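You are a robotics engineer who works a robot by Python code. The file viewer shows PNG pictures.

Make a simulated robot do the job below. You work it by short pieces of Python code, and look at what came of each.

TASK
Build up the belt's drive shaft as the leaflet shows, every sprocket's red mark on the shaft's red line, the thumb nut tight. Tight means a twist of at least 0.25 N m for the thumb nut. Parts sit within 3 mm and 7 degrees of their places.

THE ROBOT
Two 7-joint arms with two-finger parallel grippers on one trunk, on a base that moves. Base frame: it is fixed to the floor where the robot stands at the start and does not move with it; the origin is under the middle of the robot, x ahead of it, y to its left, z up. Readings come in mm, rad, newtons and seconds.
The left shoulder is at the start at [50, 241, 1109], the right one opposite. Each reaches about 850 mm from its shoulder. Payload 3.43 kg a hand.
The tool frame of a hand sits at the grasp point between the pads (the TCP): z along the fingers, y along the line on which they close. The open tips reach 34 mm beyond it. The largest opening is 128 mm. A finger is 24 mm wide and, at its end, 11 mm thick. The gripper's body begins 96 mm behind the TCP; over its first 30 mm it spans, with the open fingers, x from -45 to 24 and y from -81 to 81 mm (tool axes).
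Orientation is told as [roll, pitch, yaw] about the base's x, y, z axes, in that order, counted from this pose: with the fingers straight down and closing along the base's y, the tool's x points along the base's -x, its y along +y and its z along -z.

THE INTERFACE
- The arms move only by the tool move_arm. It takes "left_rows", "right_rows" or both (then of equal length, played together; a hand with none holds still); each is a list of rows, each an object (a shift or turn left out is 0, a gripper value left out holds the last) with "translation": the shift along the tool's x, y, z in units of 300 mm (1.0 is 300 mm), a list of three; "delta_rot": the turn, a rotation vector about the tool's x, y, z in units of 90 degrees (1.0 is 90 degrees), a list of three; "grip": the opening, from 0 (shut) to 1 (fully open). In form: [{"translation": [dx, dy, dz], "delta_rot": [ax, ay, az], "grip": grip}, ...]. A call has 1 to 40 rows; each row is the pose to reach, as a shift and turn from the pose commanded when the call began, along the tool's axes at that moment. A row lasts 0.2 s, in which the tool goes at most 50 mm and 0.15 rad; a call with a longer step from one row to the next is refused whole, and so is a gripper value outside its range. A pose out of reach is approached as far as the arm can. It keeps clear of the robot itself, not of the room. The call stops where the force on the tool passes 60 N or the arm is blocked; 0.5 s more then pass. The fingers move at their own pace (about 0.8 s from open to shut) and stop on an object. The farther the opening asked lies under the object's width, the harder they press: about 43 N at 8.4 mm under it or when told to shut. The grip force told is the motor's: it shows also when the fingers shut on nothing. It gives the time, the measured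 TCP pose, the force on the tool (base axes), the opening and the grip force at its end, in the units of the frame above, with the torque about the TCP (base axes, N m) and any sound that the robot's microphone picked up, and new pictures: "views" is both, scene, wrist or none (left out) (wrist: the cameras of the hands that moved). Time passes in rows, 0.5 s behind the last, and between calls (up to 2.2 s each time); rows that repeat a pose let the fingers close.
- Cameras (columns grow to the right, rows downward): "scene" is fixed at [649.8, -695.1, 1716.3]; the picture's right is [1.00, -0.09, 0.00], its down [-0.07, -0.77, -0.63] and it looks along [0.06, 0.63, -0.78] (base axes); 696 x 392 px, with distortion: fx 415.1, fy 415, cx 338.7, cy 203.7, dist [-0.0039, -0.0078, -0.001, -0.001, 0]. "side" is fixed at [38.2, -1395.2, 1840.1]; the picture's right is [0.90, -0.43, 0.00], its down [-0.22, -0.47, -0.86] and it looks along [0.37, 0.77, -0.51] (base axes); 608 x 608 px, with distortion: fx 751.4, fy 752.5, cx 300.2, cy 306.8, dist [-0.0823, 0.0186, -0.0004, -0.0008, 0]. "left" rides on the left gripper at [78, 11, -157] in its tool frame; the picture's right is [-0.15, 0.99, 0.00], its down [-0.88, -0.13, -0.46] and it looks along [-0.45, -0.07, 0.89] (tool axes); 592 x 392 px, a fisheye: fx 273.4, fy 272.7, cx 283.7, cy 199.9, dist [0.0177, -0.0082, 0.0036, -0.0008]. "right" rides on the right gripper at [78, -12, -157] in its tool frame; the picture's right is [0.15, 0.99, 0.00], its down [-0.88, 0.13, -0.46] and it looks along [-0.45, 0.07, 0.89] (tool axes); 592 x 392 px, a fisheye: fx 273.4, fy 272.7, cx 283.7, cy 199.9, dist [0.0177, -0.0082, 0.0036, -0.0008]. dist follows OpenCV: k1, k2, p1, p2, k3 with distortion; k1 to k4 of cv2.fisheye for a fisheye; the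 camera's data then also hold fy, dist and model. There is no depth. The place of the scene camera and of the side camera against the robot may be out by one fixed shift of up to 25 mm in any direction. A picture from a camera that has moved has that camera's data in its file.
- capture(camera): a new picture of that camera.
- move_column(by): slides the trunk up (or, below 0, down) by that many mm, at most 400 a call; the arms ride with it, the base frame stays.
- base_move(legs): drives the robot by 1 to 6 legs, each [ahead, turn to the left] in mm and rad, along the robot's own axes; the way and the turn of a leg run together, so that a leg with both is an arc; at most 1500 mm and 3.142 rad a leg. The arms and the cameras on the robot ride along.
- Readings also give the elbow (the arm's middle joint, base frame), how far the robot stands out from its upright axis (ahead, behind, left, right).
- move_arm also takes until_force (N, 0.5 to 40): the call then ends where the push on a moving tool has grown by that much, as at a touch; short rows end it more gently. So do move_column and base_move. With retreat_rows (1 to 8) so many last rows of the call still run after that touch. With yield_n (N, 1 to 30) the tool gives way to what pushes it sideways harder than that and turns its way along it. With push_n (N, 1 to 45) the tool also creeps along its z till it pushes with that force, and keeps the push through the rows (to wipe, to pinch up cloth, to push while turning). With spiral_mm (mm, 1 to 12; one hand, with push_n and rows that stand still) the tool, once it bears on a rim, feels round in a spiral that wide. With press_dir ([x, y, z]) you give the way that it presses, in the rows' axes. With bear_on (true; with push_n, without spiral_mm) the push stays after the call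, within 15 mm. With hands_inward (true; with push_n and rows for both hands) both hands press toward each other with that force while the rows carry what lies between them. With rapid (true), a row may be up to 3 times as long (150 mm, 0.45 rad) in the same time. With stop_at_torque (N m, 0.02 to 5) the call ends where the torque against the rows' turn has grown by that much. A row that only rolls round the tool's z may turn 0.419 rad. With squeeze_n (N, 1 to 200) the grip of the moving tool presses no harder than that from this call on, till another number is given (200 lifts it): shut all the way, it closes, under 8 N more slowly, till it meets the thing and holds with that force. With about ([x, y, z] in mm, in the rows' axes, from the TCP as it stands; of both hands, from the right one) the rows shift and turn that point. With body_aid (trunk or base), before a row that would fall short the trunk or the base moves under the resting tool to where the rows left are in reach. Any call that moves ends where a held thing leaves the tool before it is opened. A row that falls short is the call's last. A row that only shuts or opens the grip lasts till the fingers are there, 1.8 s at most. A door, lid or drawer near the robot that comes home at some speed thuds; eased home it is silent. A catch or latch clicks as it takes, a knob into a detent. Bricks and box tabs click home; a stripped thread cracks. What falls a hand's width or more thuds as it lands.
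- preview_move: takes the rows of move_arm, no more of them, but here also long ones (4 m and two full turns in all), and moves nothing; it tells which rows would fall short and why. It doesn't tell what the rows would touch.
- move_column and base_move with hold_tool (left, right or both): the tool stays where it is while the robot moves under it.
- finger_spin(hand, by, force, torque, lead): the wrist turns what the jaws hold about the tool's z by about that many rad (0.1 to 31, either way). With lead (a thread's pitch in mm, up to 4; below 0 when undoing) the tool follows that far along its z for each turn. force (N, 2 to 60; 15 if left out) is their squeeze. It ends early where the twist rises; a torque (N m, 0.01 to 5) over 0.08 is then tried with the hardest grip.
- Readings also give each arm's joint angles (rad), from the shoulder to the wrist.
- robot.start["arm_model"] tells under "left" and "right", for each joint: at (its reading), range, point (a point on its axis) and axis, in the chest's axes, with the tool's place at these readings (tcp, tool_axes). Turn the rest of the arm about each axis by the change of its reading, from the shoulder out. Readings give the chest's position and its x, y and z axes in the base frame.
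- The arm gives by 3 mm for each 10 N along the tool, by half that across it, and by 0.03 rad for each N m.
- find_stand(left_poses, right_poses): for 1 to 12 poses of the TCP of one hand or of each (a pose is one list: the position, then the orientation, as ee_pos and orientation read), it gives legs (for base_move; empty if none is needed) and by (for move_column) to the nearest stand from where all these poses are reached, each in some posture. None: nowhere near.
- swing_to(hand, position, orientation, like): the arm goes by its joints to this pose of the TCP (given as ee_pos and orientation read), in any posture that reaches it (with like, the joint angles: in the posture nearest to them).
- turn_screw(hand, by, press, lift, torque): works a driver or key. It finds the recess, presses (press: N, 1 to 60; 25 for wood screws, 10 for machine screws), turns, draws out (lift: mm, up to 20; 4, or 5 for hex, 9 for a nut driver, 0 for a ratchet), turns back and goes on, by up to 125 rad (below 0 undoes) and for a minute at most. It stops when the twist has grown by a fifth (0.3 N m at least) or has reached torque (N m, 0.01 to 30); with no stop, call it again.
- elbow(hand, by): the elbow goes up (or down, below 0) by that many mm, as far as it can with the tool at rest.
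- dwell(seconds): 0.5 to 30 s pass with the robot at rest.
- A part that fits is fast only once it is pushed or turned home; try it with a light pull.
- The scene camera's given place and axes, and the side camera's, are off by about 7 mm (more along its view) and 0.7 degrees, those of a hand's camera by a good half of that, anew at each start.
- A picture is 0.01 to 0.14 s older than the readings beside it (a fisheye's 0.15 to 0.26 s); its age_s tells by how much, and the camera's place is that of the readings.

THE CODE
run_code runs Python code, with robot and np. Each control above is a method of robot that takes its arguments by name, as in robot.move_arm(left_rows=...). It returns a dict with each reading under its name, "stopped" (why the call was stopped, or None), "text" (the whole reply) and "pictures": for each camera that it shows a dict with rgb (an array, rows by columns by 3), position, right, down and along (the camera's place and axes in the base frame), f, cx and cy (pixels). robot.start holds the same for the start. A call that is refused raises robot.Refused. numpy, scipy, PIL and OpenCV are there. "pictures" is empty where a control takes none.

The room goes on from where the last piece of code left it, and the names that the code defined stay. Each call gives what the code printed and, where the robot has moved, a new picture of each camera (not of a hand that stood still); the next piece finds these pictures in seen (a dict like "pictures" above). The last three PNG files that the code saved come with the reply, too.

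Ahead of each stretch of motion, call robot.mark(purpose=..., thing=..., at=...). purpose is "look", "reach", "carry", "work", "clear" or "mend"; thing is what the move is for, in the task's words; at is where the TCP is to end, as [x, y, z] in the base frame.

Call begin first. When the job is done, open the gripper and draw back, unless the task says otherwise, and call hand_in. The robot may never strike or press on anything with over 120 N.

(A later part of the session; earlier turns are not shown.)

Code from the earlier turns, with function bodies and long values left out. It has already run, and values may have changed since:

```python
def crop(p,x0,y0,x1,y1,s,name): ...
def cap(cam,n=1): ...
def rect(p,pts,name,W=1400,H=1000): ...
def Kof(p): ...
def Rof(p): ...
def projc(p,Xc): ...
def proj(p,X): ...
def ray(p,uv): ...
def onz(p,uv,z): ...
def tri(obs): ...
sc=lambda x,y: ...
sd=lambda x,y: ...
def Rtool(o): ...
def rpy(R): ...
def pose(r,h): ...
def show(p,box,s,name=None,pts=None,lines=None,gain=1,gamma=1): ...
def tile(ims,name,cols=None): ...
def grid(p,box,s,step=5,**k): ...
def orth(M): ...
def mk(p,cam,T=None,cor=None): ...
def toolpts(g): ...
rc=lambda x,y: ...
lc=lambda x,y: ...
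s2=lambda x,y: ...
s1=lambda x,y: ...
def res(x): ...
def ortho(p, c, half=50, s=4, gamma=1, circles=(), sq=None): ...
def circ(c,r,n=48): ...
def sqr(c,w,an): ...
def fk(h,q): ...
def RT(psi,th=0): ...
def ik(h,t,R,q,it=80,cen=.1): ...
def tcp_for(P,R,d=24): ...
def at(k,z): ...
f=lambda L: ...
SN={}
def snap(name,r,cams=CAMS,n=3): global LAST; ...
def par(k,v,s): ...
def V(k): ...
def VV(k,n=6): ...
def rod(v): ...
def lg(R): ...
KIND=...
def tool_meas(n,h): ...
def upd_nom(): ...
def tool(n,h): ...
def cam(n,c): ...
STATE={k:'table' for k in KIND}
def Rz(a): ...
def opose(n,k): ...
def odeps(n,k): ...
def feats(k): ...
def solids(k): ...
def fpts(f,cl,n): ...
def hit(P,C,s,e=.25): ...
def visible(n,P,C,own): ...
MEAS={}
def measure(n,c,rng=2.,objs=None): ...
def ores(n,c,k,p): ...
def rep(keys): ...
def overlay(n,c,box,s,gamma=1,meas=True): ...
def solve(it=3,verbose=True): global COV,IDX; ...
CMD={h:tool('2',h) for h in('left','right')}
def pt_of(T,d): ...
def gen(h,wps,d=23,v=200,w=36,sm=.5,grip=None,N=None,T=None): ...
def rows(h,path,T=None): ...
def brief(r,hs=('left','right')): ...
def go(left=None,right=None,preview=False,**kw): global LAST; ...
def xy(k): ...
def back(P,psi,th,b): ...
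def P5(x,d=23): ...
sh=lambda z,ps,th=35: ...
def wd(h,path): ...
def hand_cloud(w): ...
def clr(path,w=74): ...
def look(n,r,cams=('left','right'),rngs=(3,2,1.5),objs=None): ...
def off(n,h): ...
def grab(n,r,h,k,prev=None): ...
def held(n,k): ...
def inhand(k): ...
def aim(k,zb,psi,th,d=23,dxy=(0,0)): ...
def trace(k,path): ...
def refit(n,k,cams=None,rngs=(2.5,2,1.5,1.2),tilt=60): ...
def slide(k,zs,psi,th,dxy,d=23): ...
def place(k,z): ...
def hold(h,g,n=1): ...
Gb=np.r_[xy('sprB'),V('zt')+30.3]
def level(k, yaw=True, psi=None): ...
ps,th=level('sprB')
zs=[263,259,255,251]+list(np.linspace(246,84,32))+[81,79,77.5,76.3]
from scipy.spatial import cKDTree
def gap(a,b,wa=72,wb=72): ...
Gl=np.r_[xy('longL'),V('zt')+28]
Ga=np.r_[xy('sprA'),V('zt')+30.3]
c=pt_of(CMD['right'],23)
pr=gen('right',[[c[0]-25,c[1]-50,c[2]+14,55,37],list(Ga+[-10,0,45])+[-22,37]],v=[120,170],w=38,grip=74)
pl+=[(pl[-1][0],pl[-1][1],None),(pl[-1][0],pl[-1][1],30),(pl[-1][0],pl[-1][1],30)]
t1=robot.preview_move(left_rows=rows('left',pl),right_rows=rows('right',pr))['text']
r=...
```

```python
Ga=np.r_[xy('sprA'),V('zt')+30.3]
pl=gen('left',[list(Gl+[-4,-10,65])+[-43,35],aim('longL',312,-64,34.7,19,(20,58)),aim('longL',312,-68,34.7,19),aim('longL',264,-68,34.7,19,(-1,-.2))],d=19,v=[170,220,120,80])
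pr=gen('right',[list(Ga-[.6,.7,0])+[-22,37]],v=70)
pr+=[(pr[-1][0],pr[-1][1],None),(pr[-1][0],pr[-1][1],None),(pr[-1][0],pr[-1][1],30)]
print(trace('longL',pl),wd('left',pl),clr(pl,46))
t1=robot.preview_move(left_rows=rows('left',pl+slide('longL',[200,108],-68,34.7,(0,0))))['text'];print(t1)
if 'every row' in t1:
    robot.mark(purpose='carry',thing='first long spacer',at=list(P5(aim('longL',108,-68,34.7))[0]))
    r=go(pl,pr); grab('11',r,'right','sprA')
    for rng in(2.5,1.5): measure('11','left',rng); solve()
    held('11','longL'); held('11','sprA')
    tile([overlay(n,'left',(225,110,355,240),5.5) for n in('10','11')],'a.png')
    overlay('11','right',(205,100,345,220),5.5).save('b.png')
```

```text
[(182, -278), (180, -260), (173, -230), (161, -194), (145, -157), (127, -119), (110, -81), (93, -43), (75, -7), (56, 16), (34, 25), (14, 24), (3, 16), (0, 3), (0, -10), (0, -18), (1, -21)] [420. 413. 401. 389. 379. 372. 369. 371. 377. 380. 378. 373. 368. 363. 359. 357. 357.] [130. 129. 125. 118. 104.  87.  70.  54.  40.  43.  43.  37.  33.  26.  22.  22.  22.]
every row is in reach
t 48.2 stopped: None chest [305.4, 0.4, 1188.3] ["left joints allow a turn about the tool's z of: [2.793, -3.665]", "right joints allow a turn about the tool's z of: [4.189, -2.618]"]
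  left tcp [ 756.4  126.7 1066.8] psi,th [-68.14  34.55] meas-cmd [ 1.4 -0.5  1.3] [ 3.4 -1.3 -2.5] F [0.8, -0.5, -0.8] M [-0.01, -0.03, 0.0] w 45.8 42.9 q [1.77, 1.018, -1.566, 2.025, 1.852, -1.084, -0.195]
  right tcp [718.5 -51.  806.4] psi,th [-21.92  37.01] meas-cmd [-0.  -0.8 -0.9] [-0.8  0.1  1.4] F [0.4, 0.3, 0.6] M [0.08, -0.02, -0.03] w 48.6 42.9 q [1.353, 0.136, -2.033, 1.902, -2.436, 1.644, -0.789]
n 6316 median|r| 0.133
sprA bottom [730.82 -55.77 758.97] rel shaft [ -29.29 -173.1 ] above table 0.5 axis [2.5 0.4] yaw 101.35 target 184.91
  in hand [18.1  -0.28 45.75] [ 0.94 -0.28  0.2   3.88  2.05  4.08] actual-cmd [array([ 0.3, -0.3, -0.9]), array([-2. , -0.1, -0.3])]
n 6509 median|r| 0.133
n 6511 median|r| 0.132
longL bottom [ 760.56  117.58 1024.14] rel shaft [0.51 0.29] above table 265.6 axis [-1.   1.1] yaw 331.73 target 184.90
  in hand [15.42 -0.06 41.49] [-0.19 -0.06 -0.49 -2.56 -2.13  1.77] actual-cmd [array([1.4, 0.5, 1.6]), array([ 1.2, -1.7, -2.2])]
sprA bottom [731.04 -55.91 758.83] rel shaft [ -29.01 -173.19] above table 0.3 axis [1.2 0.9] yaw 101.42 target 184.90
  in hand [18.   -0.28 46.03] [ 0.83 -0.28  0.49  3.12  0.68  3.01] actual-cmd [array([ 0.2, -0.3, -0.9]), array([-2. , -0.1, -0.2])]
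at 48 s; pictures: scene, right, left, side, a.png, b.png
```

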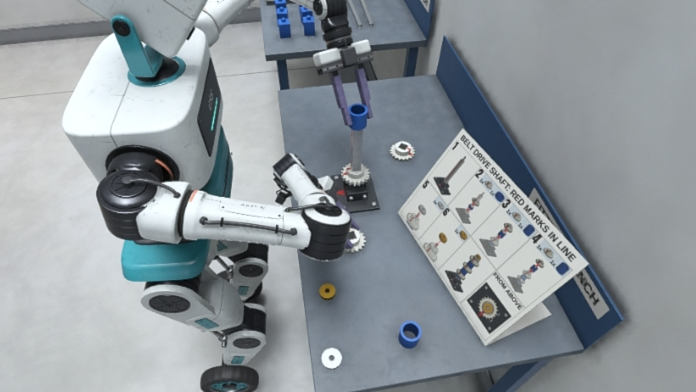

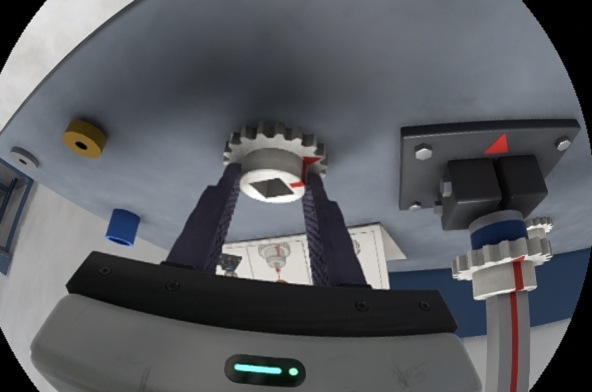

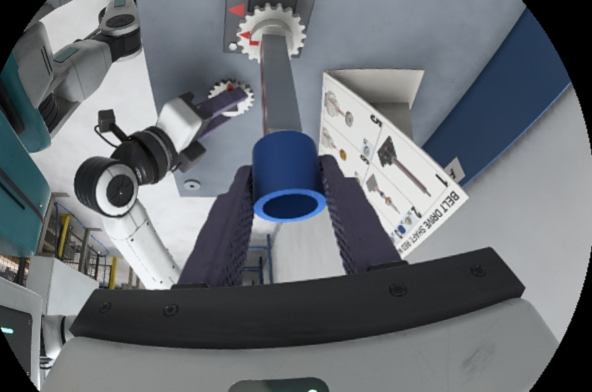

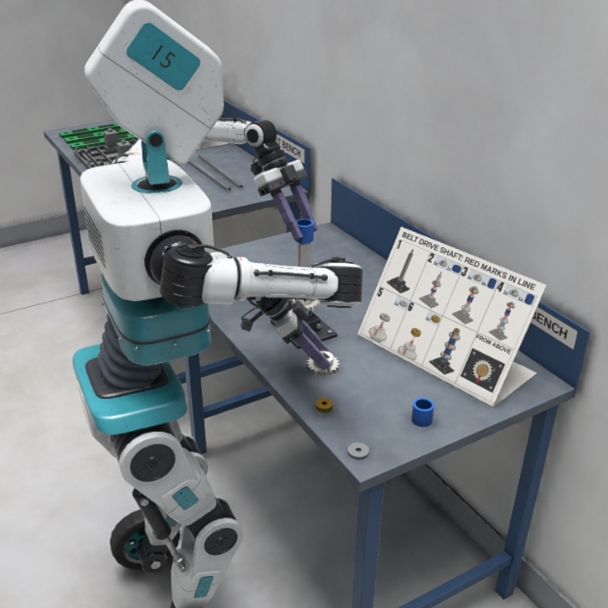

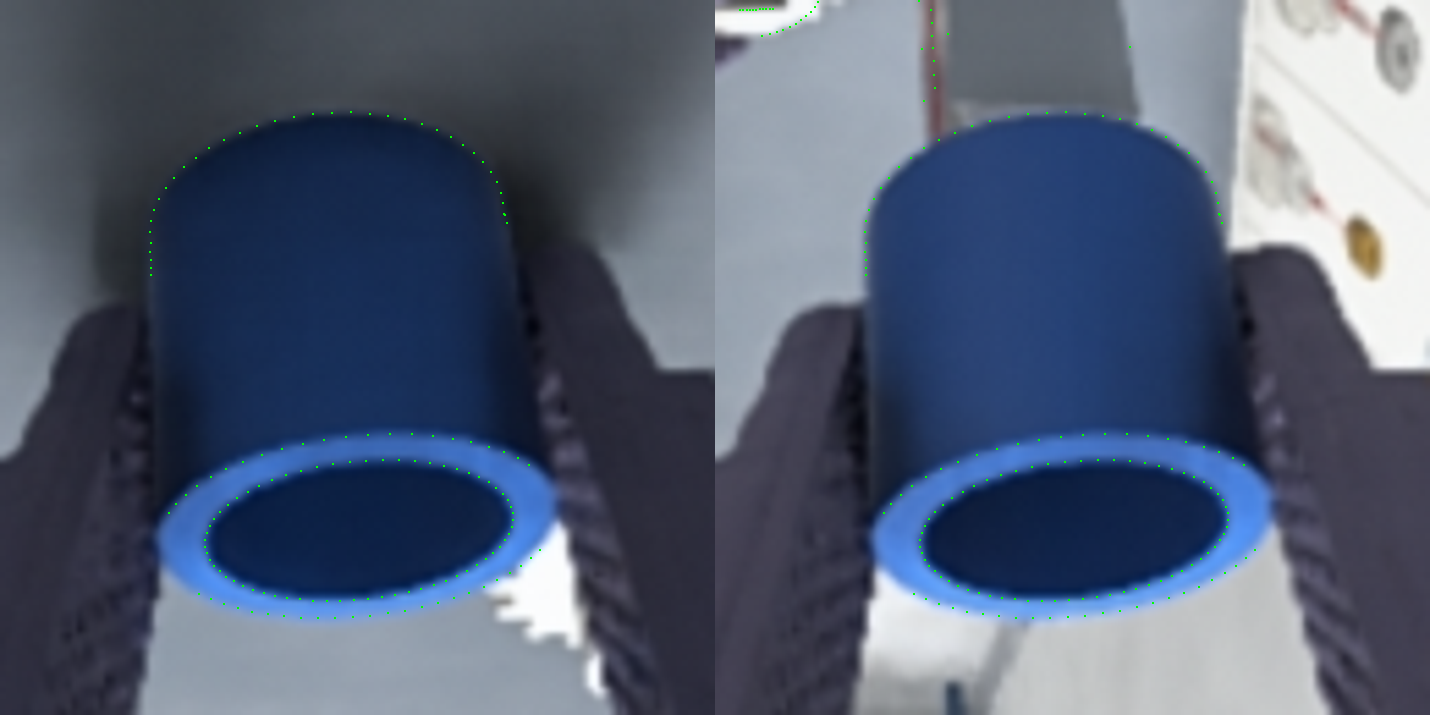

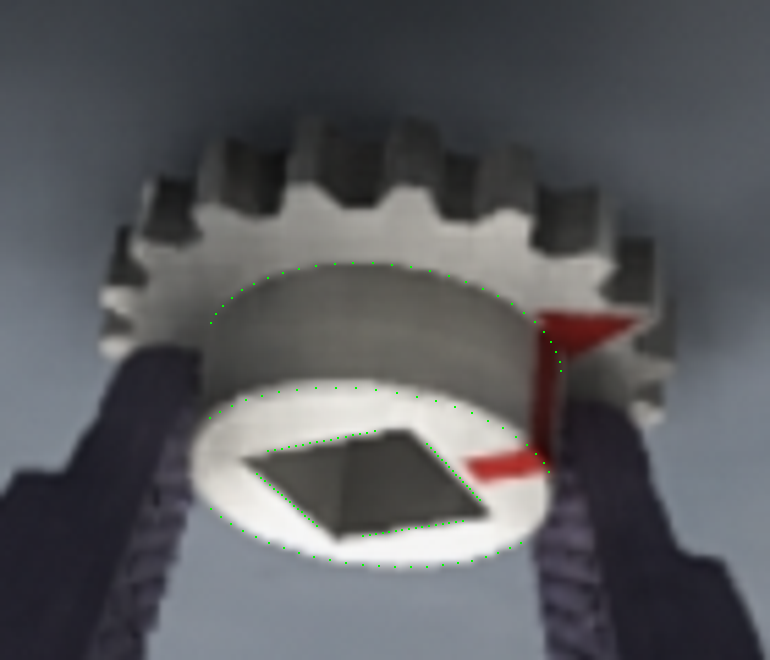

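```python
zs=[261,257]+list(np.linspace(252.5,114,28))+[111,109,107.5,106.3]
r=go(slide('longL',zs,-68,34.7,(-1.1,-.2),19),until_force=10)
look('12',r,('left','right')); held('12','longL')
tile([overlay('12','left',(200,70,380,290),4),overlay('12','right',(410,170,590,390),4)],'a.png')
Gc=np.r_[xy('sprC'),V('zt')+26.5]
c=pt_of(CMD['left'],23)
pl=gen('left',[[c[0]-10,c[1]+55,c[2]+14,-64,34],[850,250,870,-10,20],list(Gc+[-3,-3,45])+[52,8]],v=[120,170,170],w=38,grip=74)
print(clr(pl,74),wd('left',pl))
go(pl+[P5(x) for x in[list(Gc)+[52,8],list(Gc+[-10,-5,80])+[35,8],list(Gc+[-60,-40,200])+[-15,8],list(Gc+[-120,-100,310])+[-60,8],sh(1100,-86,8),sh(1010,-86,8)]],preview=True)
```

```text
t 55.4 stopped: None chest [305.5, 1.0, 1190.8] ["left joints allow a turn about the tool's z of: [2.793, -3.142]"]
  left tcp [756.5 127.2 909.8] psi,th [-68.08  34.66] meas-cmd [ 1.6 -0.1  2.1] [ 2.1 -3.6 -1.3] F [-0.1, 0.5, 4.3] M [0.0, 0.01, 0.02] w 45.8 43.6 q [1.478, 1.004, -1.752, 2.014, 1.538, -0.761, -0.225]
n 6875 median|r| 0.132
longL bottom [760.48 116.97 866.76] rel shaft [ 0.4  -0.28] above table 108.3 axis [-3.4  0.8] yaw 331.76 target 184.93
  in hand [15.5  -0.05 41.32] [-0.12 -0.05 -0.66 -2.63 -1.67  1.82] actual-cmd [array([ 1.4, -0.3,  1.8]), array([ 1. , -4.3, -1.6])]
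[30. 34. 33. 35. 35. 32. 41. 35. 43. 56. 62. 60. 56. 65. 63. 47. 48. 65. 77. 83. 85.] [359. 354. 348. 345. 345. 349. 356. 366. 378. 393. 409. 425. 441. 457. 475. 493. 511. 530. 546. 557. 560.]
27 rows; every row is in reach
at 55 s; pictures: scene, left, side, a.png
```

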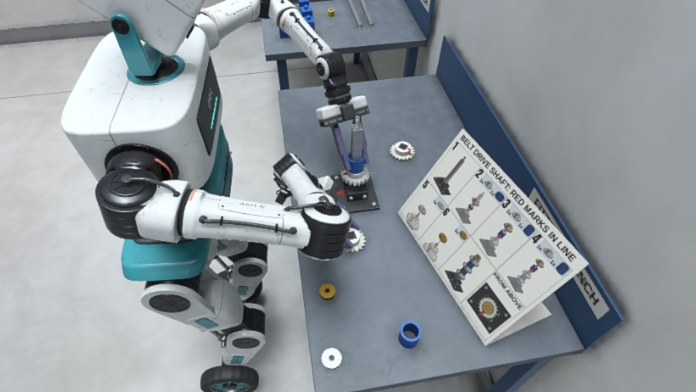

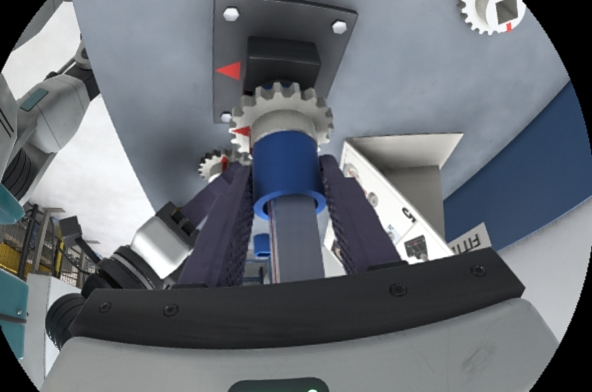

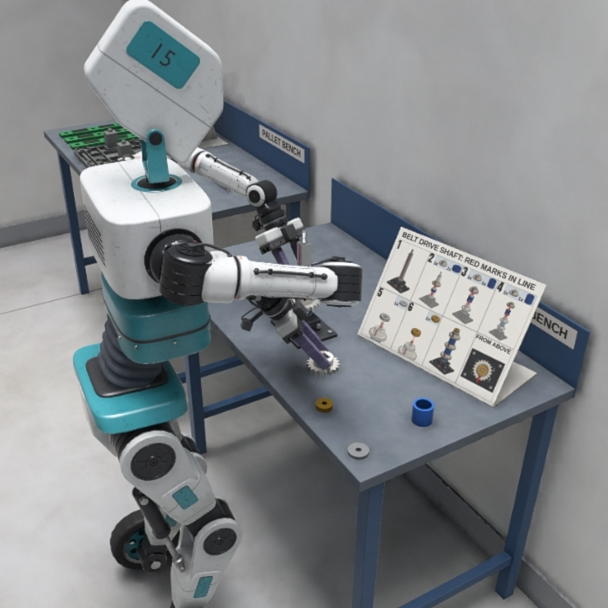

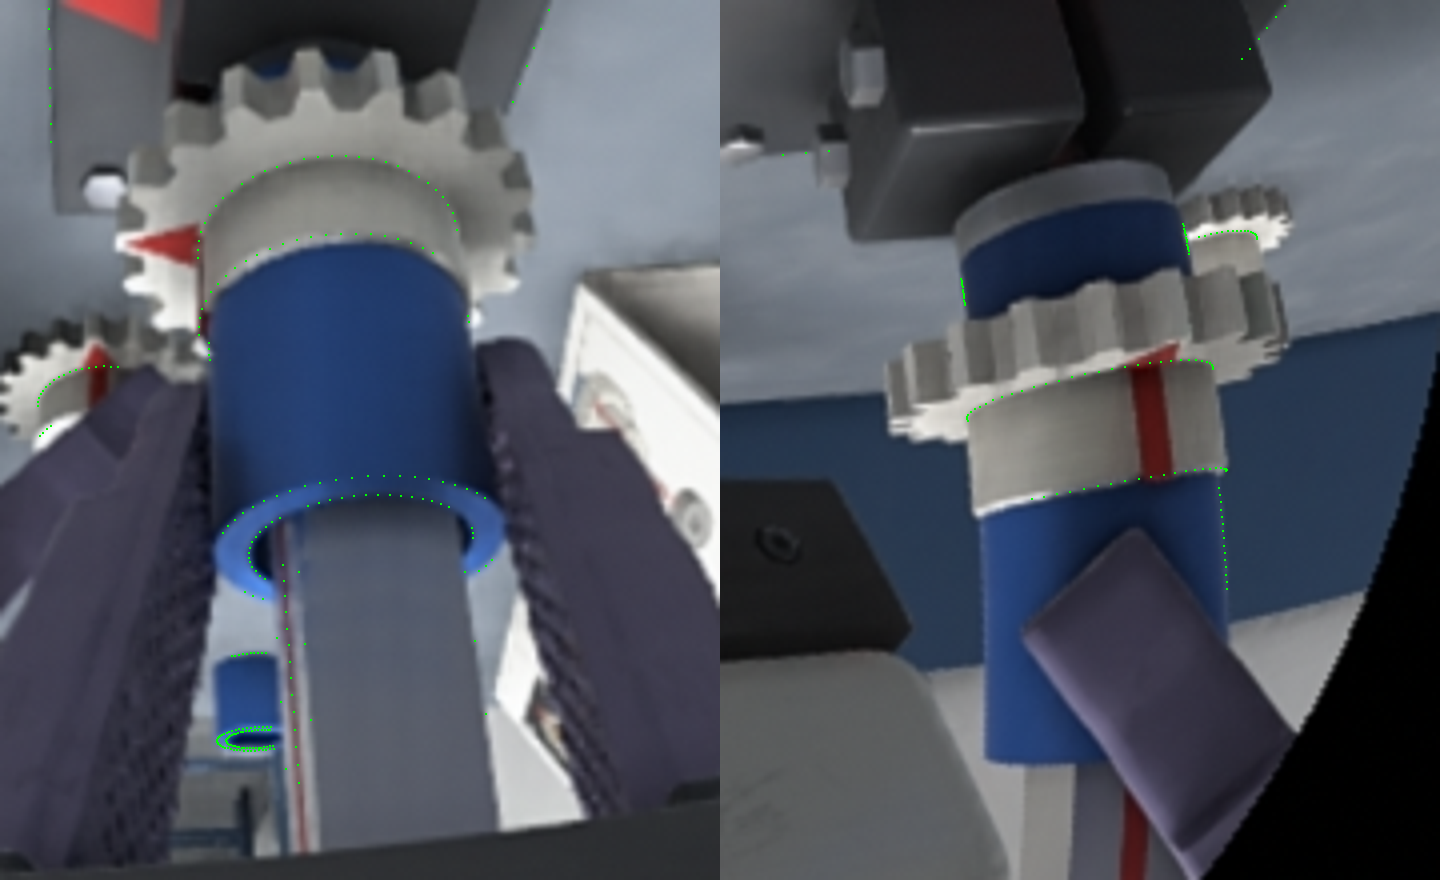

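```python
pl=gen('left',[[c[0]-18,c[1]+60,c[2]+12,-64,34],[865,275,868,-8,19],list(Gc+[-3,-2,45])+[50,8]],v=[120,190,170],w=39,grip=74)
ps,th=level('sprA'); print(ps,th)
pr=gen('right',[list(Ga+[3,4,65])+[-15,37],aim('sprA',314,ps-14,th,dxy=(-8,-72)),aim('sprA',314,ps,th),aim('sprA',266,ps,th,dxy=(.4,-.3))],v=[160,220,125,80],N=len(pl))
print(len(pl),len(pr),clr(pl,74),trace('sprA',pr),clr(pr,48),[gap(a,b) for a,b in zip(pl,pr)])
go(pl,pr,preview=True)
```

```text
61.55723898136055 37.04264967811574
21 21 [30. 36. 38. 42. 44. 41. 48. 49. 55. 72. 83. 84. 80. 82. 81. 63. 59. 69. 81. 86. 87.] [(174, -279), (173, -263), (170, -237), (164, -210), (155, -183), (145, -157), (135, -131), (125, -105), (115, -79), (104, -53), (94, -27), (84, -2), (70, 16), (52, 26), (30, 28), (12, 25), (2, 16), (0, 3), (0, -9), (0, -17), (0, -19)] [90. 89. 88. 86. 84. 83. 87. 84. 74. 64. 56. 55. 60. 60. 52. 45. 38. 30. 24. 24. 24.] [46, 58, 79, 101, 110, 108, 115, 124, 120, 128, 131, 127, 126, 113, 96, 82, 77, 62, 59, 63, 64]
21 rows; every row is in reach
at 55 s; pictures: scene, side
```

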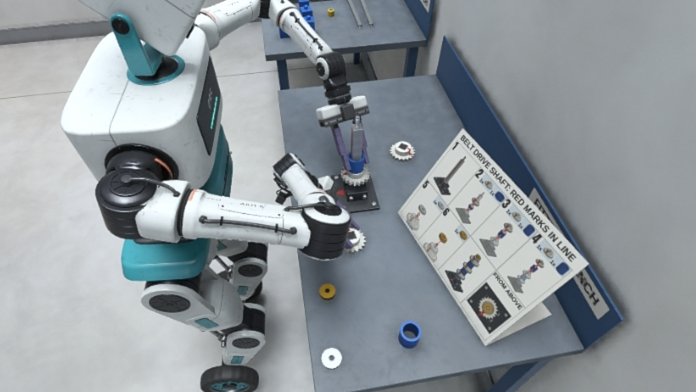

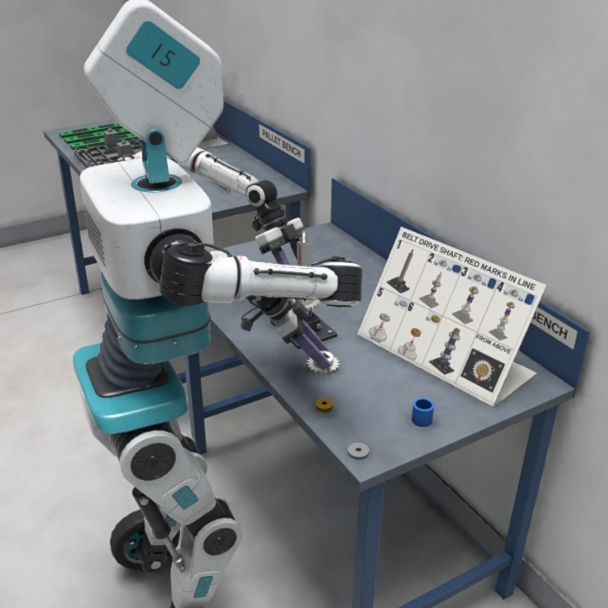

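```python
robot.mark(purpose='clear',thing='first long spacer',at=list(pl[3][0]))
r=go(hold('left',74)); place('longL',108)
robot.mark(purpose='carry',thing='second sprocket',at=list(P5(aim('sprA',153,ps,th))[0]))
r=go(pl,pr); look('13',r); held('13','sprA'); print(level('sprA'),VV('T_13_right'),off('13','left')); rep(['sprC_x','sprC_y','sprC_a'])
tile([overlay(n,'right',(205,100,345,220),5.5) for n in('11','13')],'a.png')
```

```text
t 56.6 stopped: None chest [305.8, 1.0, 1190.4] ['left_mean force: [-0.02, 0.13, 0.23]', 'right_mean force: [0.71, -0.08, -0.08]', "left joints allow a turn about the tool's z of: [2.793, -3.142]"]
  left tcp [756.5 127.2 909.7] psi,th [-68.14  34.55] meas-cmd [ 1.6 -0.1  2. ] [ 3.4 -1.3 -2.5] F [0.0, -0.2, -0.1] M [0.0, -0.01, -0.03] w 73.5 0.1 q [1.478, 1.004, -1.752, 2.014, 1.539, -0.763, -0.225]
t 61.3 stopped: None chest [306.1, 0.8, 1191.3] ["left joints allow a turn about the tool's z of: [4.363, -1.571]", "right joints allow a turn about the tool's z of: [6.109, -0.349]"]
  left tcp [926.5 267.8 851.4] psi,th [50.07  7.91] meas-cmd [ 0.5 -1.2 -1.3] [2.6 5.6 1.2] F [1.1, 0.1, 0.4] M [0.02, -0.05, 0.02] w 73.5 0.1 q [1.443, 0.464, -1.705, 0.953, 1.447, -1.328, 1.398]
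  right tcp [ 752.8  105.1 1072.2] psi,th [61.68 36.96] meas-cmd [-0.9 -0.1  0.1] [-2.8 -2.1  2.2] F [-0.3, -0.3, -2.0] M [-0.03, 0.0, 0.01] w 48.6 43.5 q [1.777, 0.314, -1.566, 1.833, -1.676, 1.014, -2.611]
n 7184 median|r| 0.134
sprA bottom [ 759.5   117.7  1023.61] rel shaft [-0.62  0.58] above table 265.2 axis [-0.8  3.8] yaw 185.13 target 184.94
  in hand [17.92 -0.33 46.31] [ 0.75 -0.33  0.76  4.33  2.04  3.53] actual-cmd [array([-1. ,  0.8, -0.8]), array([-1.7, -1.7,  3.6])]
(np.float64(61.56821967685769), np.float64(37.16986795926564)) [-0.114  0.311  0.311  0.54  -0.111  0.059] (array([ 0.398, -0.612, -1.008]), array([2.433, 4.928, 2.281]))
sprC_x 931.01(0.24); sprC_y 273.25(0.23); sprC_a -37.49(0.81)
at 61 s; pictures: scene, right, left, side, a.png
```

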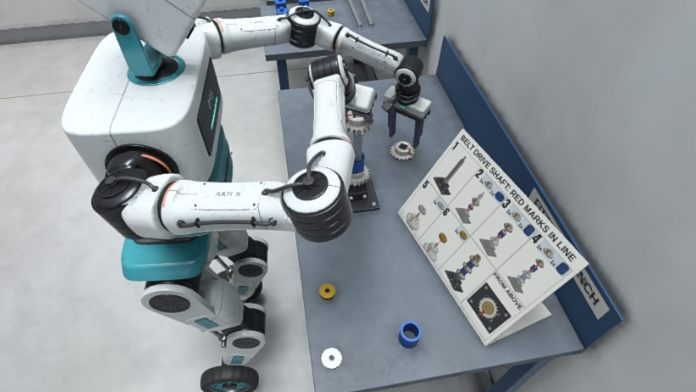

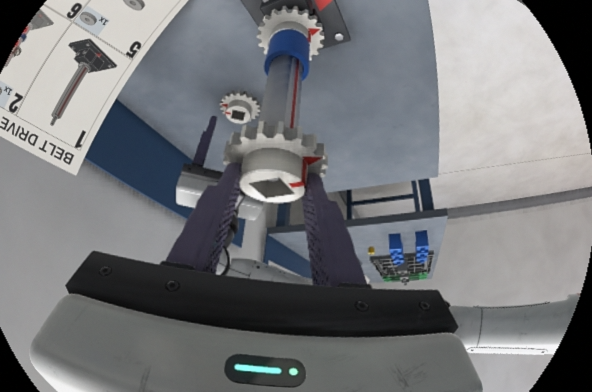

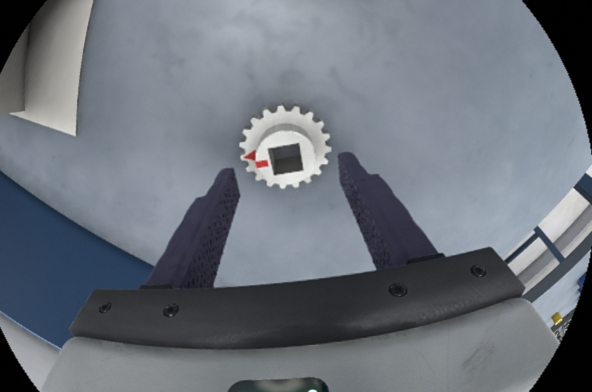

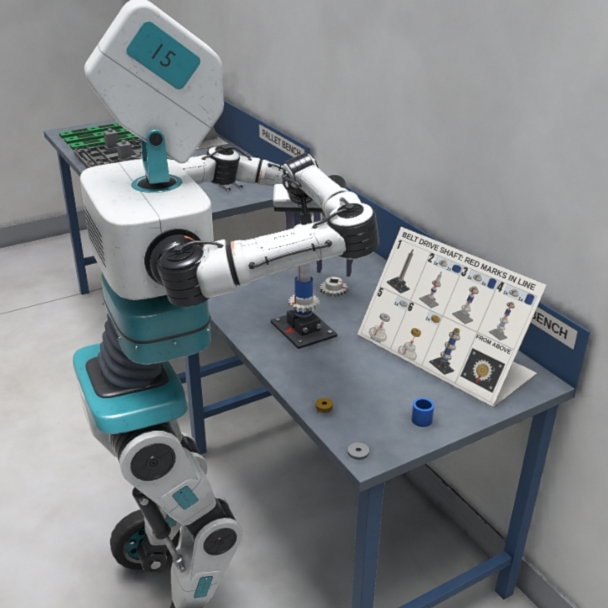

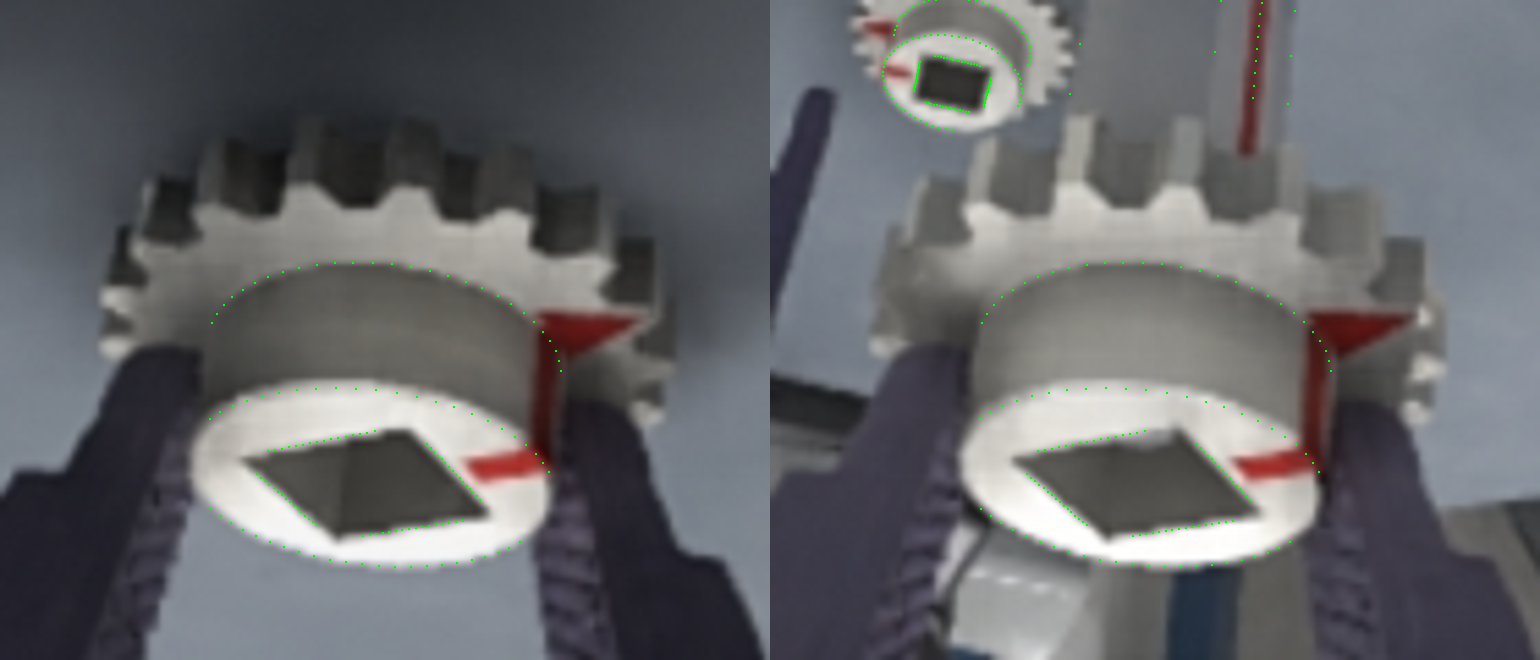

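```python
zs=[263,259,255,251]+list(np.linspace(246,159,19))+[156,154,152.5,151.3]
r=go(None,slide('sprA',zs,61.5,37.1,(.3,-.8)),until_force=10)
look('14',r,('right',)); held('14','sprA')
overlay('14','right',(195,50,355,290),4.5).save('a.png')
Gr=np.r_[xy('longR'),V('zt')+28]
c=pt_of(CMD['right'],23)
pr=gen('right',[[c[0]-22,c[1]-55,c[2]+14,59,36],list(Gr+[-8,5,66])+[20,20]],v=[120,210],w=38,grip=72)
print(clr(pr,74),wd('right',pr))
go(None,pr+[P5(x) for x in[list(Gr)+[20,20],list(Gr+[-5,25,80])+[22,20],list(Gr+[-40,200,200])+[33,20],list(Gr+[-70,390,310])+[42,20],sh(1100,45,20),sh(965,45,20)]],preview=True)
```

```text
t 67.0 stopped: None chest [306.7, 0.8, 1191.8] ["right joints allow a turn about the tool's z of: [6.283, -2.094]"]
  right tcp [752.2 103.7 959.8] psi,th [61.76 37.13] meas-cmd [-1.4 -0.8  2.3] [ 0.4 -0.2  4.6] F [-2.6, 2.3, 4.3] M [0.02, 0.08, -0.02] w 48.6 43.2 q [1.592, 0.309, -1.73, 1.852, -1.963, 0.859, -2.512]
n 7267 median|r| 0.135
sprA bottom [760.07 117.04 911.04] rel shaft [-0.03 -0.03] above table 152.7 axis [-0.9 -0.3] yaw 185.13 target 184.93
  in hand [17.91 -0.37 46.33] [ 0.75 -0.37  0.78  4.52  1.54  3.15] actual-cmd [array([-0.4,  0.6,  1.3]), array([ 1.2, -0.7,  4.3])]
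[ 36.  34.  38.  51.  73. 102. 136. 172. 207. 238. 271. 307. 341. 364. 372.] [394. 383. 365. 349. 339. 334. 333. 336. 342. 353. 366. 383. 402. 415. 420.]
21 rows; every row is in reach
at 67 s; pictures: scene, right, side, a.png
```

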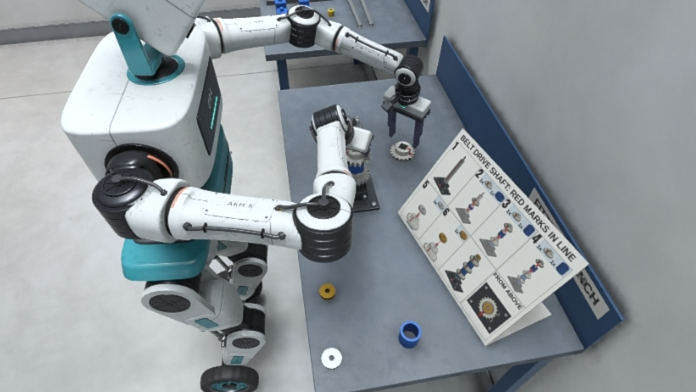

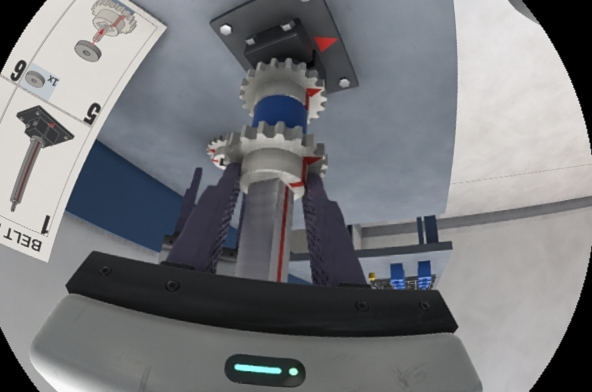

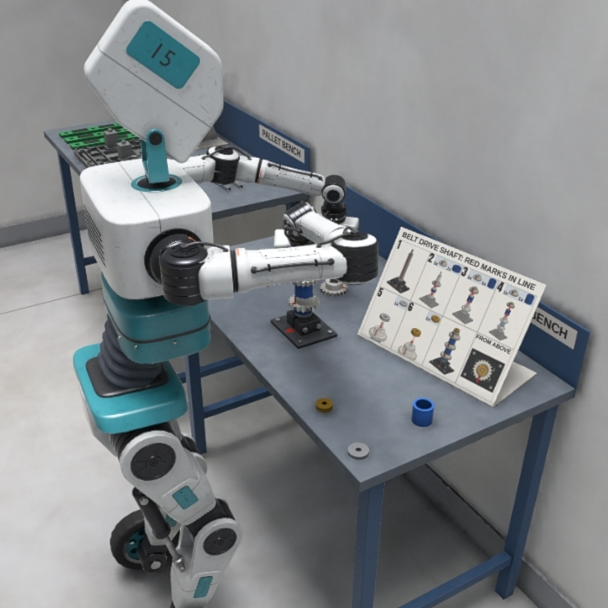

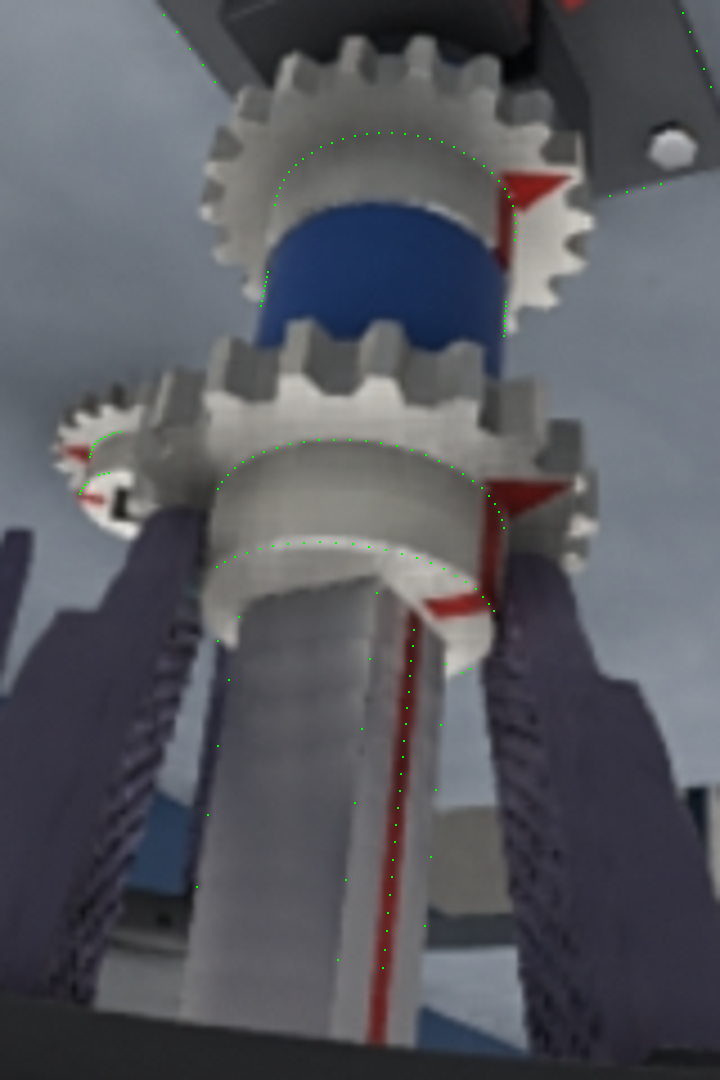

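```python
pr=gen('right',[[c[0]-22,c[1]-55,c[2]+14,60,36],list(Gr+[-6,12,72])+[32,27],list(Gr+[-.4,-.3,1])+[30,27]],v=[120,210,90],w=38,grip=72)
pr+=[(pr[-1][0],pr[-1][1],None),(pr[-1][0],pr[-1][1],30)]
print(clr(pr,74),[(P[0]+P[1][:,2]*23-Gr).round() for P in pr[-10:]])
t1=robot.preview_move(right_rows=rows('right',pr+[P5(x) for x in[list(Gr+[-5,25,80])+[31,27],list(Gr+[-40,200,200])+[38,27],list(Gr+[-70,390,310])+[43,27],sh(1100,45,27),sh(965,45,27)]]))['text'];print(t1)
if 'every row' in t1:
    robot.mark(purpose='clear',thing='second sprocket',at=list(pr[3][0]))
    r=go(None,hold('right',72)); place('sprA',153)
    robot.mark(purpose='reach',thing='second long spacer',at=list(pr[-1][0]))
    r=go(None,pr); grab('15',r,'right','longR')
    overlay('15','right',(200,100,350,240),5.5).save('a.png')
```

```text
[ 36.  34.  38.  51.  74. 102. 136. 172. 210. 249. 284. 318. 351. 372. 381. 383. 386. 388. 388. 388. 388.] [array([-22.,  77.,  88.]), array([-13.,  41.,  78.]), array([-7., 18., 65.]), array([-4.,  8., 49.]), array([-3.,  5., 31.]), array([-2.,  2., 15.]), array([-1.,  0.,  5.]), array([-0., -0.,  1.]), array([-0., -0.,  1.]), array([-0., -0.,  1.])]
right hand would fall short: row 14, 15, 16, 17, 18, 19, 22 (row 14: joint 7 at its end (1 is at the shoulder); short by 19.0 mm and 0.017 rad; another posture of the arm reaches the last pose; with body_aid the robot looks for a place from which the rows are in reach)
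at 67 s; pictures: scene, side
```

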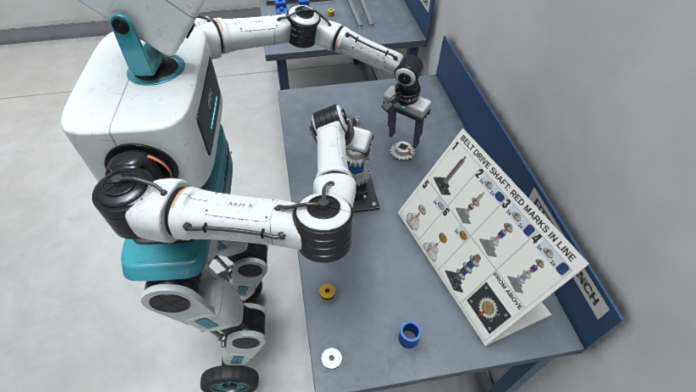

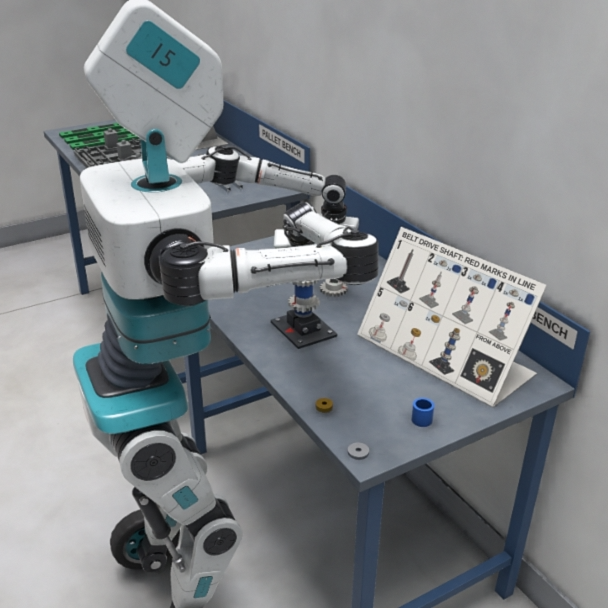

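```python
pr=gen('right',[[c[0]-22,c[1]-55,c[2]+14,58,36],list(Gr+[-6,5,72])+[7,27],list(Gr+[-.4,-.3,1])+[5,27]],v=[120,210,90],w=38,grip=72)
pr+=[(pr[-1][0],pr[-1][1],None),(pr[-1][0],pr[-1][1],30)]
print(clr(pr,74))
t1=robot.preview_move(right_rows=rows('right',pr+[P5(x) for x in[list(Gr+[-5,25,80])+[8,27],list(Gr+[-40,200,200])+[22,27],list(Gr+[-70,390,310])+[36,27],sh(1100,40,27),sh(965,40,27)]]))['text'];print(t1)
if 'every row' in t1:
    robot.mark(purpose='clear',thing='second sprocket',at=list(pr[3][0]))
    r=go(None,hold('right',72)); place('sprA',153)
    robot.mark(purpose='reach',thing='second long spacer',at=list(pr[-1][0]))
    r=go(None,pr); grab('15',r,'right','longR')
    overlay('15','right',(200,100,350,240),5.5).save('a.png')
```

```text
[ 36.  34.  38.  50.  71.  99. 133. 170. 203. 235. 269. 305. 340. 364. 373. 374. 375. 376. 376. 376. 376.]
every row is in reach
t 68.2 stopped: None chest [307.0, 0.7, 1191.7] ['left_mean force: [0.0, 0.17, 0.23]', 'right_mean force: [-0.11, -0.03, 0.15]', "right joints allow a turn about the tool's z of: [6.283, -2.094]"]
  right tcp [752.2 103.6 959.6] psi,th [61.71 37.13] meas-cmd [-1.4 -0.9  2.1] [ 0.4 -0.2  3.6] F [0.0, 0.2, 0.3] M [0.01, 0.0, 0.0] w 72.3 0.3 q [1.592, 0.307, -1.73, 1.852, -1.963, 0.86, -2.51]
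t 73.4 stopped: None chest [306.4, 0.5, 1188.3] ['left_mean force: [0.0, -0.18, -0.02]', 'right_mean force: [-0.12, 0.05, -0.03]', "right joints allow a turn about the tool's z of: [6.283, -1.047]"]
  right tcp [ 827.9 -336.   808. ] psi,th [ 4.81 26.99] meas-cmd [-0.2 -0.1  0.1] [ 1.8  0.4 -3.4] F [-1.3, 0.5, -0.8] M [0.0, 0.01, -0.01] w 44.6 43.0 q [1.417, 1.1, -1.932, 1.775, -2.166, 0.757, -2.239]
n 7364 median|r| 0.134
longR bottom [ 838.39 -335.13  758.08] rel shaft [  78.29 -452.19] above table -0.3 axis [-4.4 -1.4] yaw 359.99 target 184.92
  in hand [13.52 -0.22 48.74] [ 0.75 -0.22  0.02 -0.98 -4.6   0.5 ] actual-cmd [array([ 0.3,  0. , -0.2]), array([ 1.7,  0.5, -3.4])]
at 73 s; pictures: scene, right, side, a.png
```

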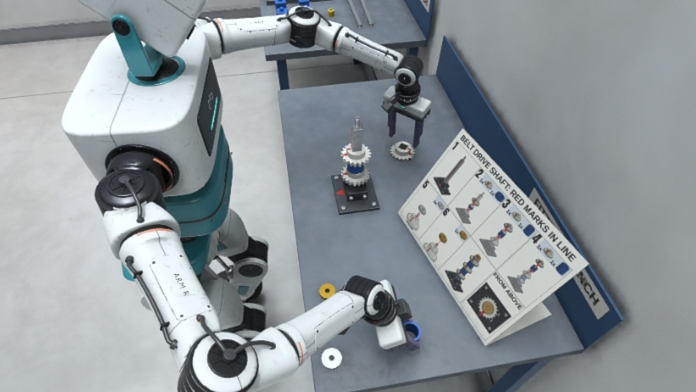

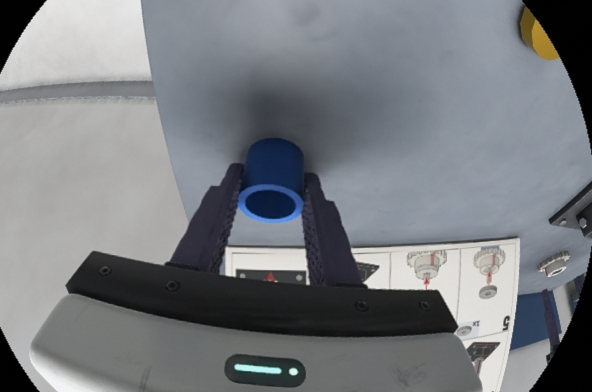

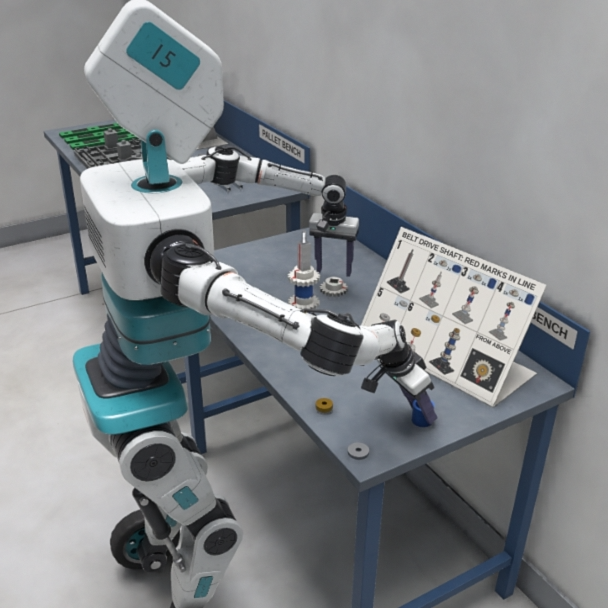

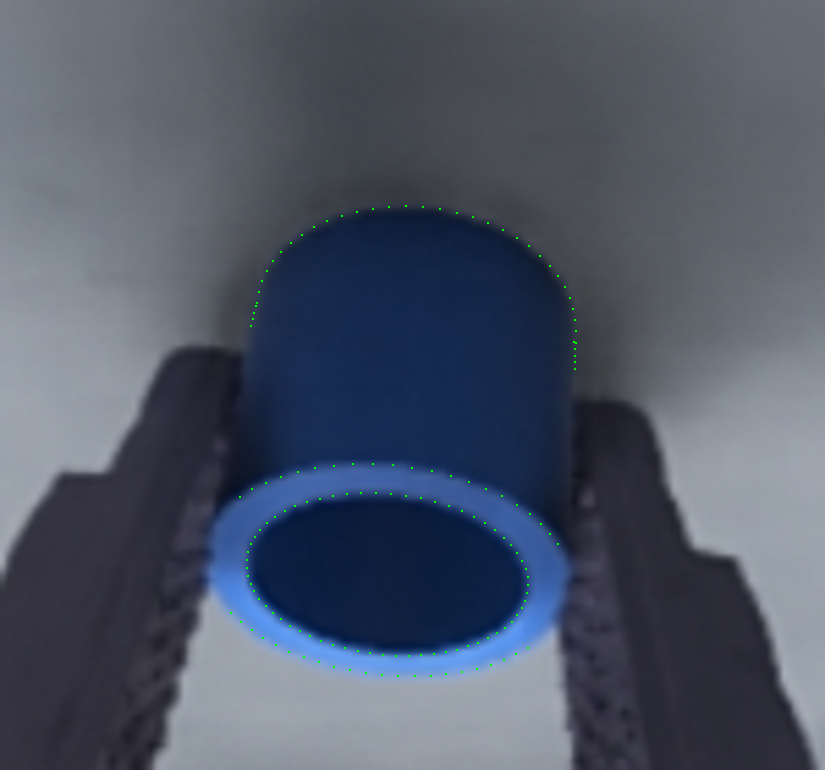

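```python
Gc=np.r_[xy('sprC'),V('zt')+27]
pr=gen('right',[list(Gr+[-4,20,60])+[7,27],aim('longR',312,35,26.8,dxy=(10,-70)),aim('longR',312,40,26.8),aim('longR',265,40,26.8,dxy=(.5,-.5))],v=[170,225,130,80])
pl=gen('left',[list(Gc-[.4,-.4,0])+[50,8]],v=70)
pl+=[(pl[-1][0],pl[-1][1],None),(pl[-1][0],pl[-1][1],None),(pl[-1][0],pl[-1][1],30)]
print(trace('longR',pr),clr(pr,46))
t1=robot.preview_move(left_rows=rows('left',pl+[pl[-1]]*(len(pr)-len(pl))),right_rows=rows('right',pr))['text'];print(t1)
if 'every row' in t1:
    robot.mark(purpose='carry',thing='second long spacer',at=list(P5(aim('longR',183,40,26.8))[0]))
    r=go(pl,pr); grab('16',r,'left','sprC')
    for rng in(2.5,1.5): measure('16','right',rng,[k for k in KIND if k!='longR']); solve()
    held('16','longR'); held('16','sprC')
    tile([overlay(n,'right',(210,110,340,240),5.5) for n in('15','16')],'a.png')
    overlay('16','left',(215,100,355,220),5.5).save('b.png')
```

```text
[(456, -279), (449, -260), (432, -231), (404, -204), (368, -178), (331, -153), (294, -127), (257, -102), (220, -77), (183, -51), (146, -26), (110, -1), (76, 16), (46, 25), (21, 25), (6, 19), (0, 6), (0, -7), (0, -17), (0, -20)] [374. 367. 351. 323. 288. 252. 219. 190. 168. 144. 106.  73.  55.  48.  43.  39.  31.  24.  23.  23.]
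every row is in reach
t 77.8 stopped: None chest [306.8, 0.3, 1191.3] ["left joints allow a turn about the tool's z of: [4.363, -1.571]", "right joints allow a turn about the tool's z of: [5.236, -0.698]"]
  left tcp [929.5 272.7 808.7] psi,th [49.96  8.14] meas-cmd [1.  1.5 0.5] [ 1.8 -1.5 -0.7] F [0.2, 0.1, 0.0] M [0.02, 0.03, 0.0] w 48.7 43.7 q [1.36, 0.429, -1.702, 0.864, 1.417, -1.248, 1.363]
  right tcp [ 751.9  110.7 1072.9] psi,th [39.76 26.7 ] meas-cmd [-1.   0.3 -0.1] [-1.1  1.3 -4.1] F [-0.5, 0.2, -1.0] M [0.02, -0.02, -0.01] w 44.6 43.6 q [1.862, 0.119, -1.58, 1.696, -1.651, 1.272, -2.201]
n 7426 median|r| 0.135
sprC bottom [930.02 273.74 760.51] rel shaft [169.91 156.69] above table 2.2 axis [-3.  -3.5] yaw 322.50 target 184.92
  in hand [ 5.21 -0.04 48.07] [-0.07 -0.04 -2.14  0.08 -4.67  0.25] actual-cmd [array([0.4, 1.3, 0.7]), array([ 2.3, -1.9, -0.8])]
n 7506 median|r| 0.135
n 7502 median|r| 0.135
longR bottom [ 760.37  116.42 1022.7 ] rel shaft [ 0.3  -0.67] above table 264.4 axis [-0.7  0.7] yaw 34.96 target 184.93
  in hand [13.57 -0.24 48.77] [ 0.79 -0.24  0.06 -1.   -4.71  0.5 ] actual-cmd [array([-0.2, -0. , -0.6]), array([-1.1,  0.8, -3.9])]
sprC bottom [929.98 273.7  760.58] rel shaft [169.91 156.61] above table 2.3 axis [-3.2 -3.7] yaw 322.50 target 184.93
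  in hand [ 5.25 -0.03 47.99] [-0.03 -0.03 -2.21  0.09 -4.87  0.24] actual-cmd [array([0.4, 1.3, 0.7]), array([ 2.3, -1.9, -0.8])]
at 78 s; pictures: scene, right, left, side, a.png, b.png
```

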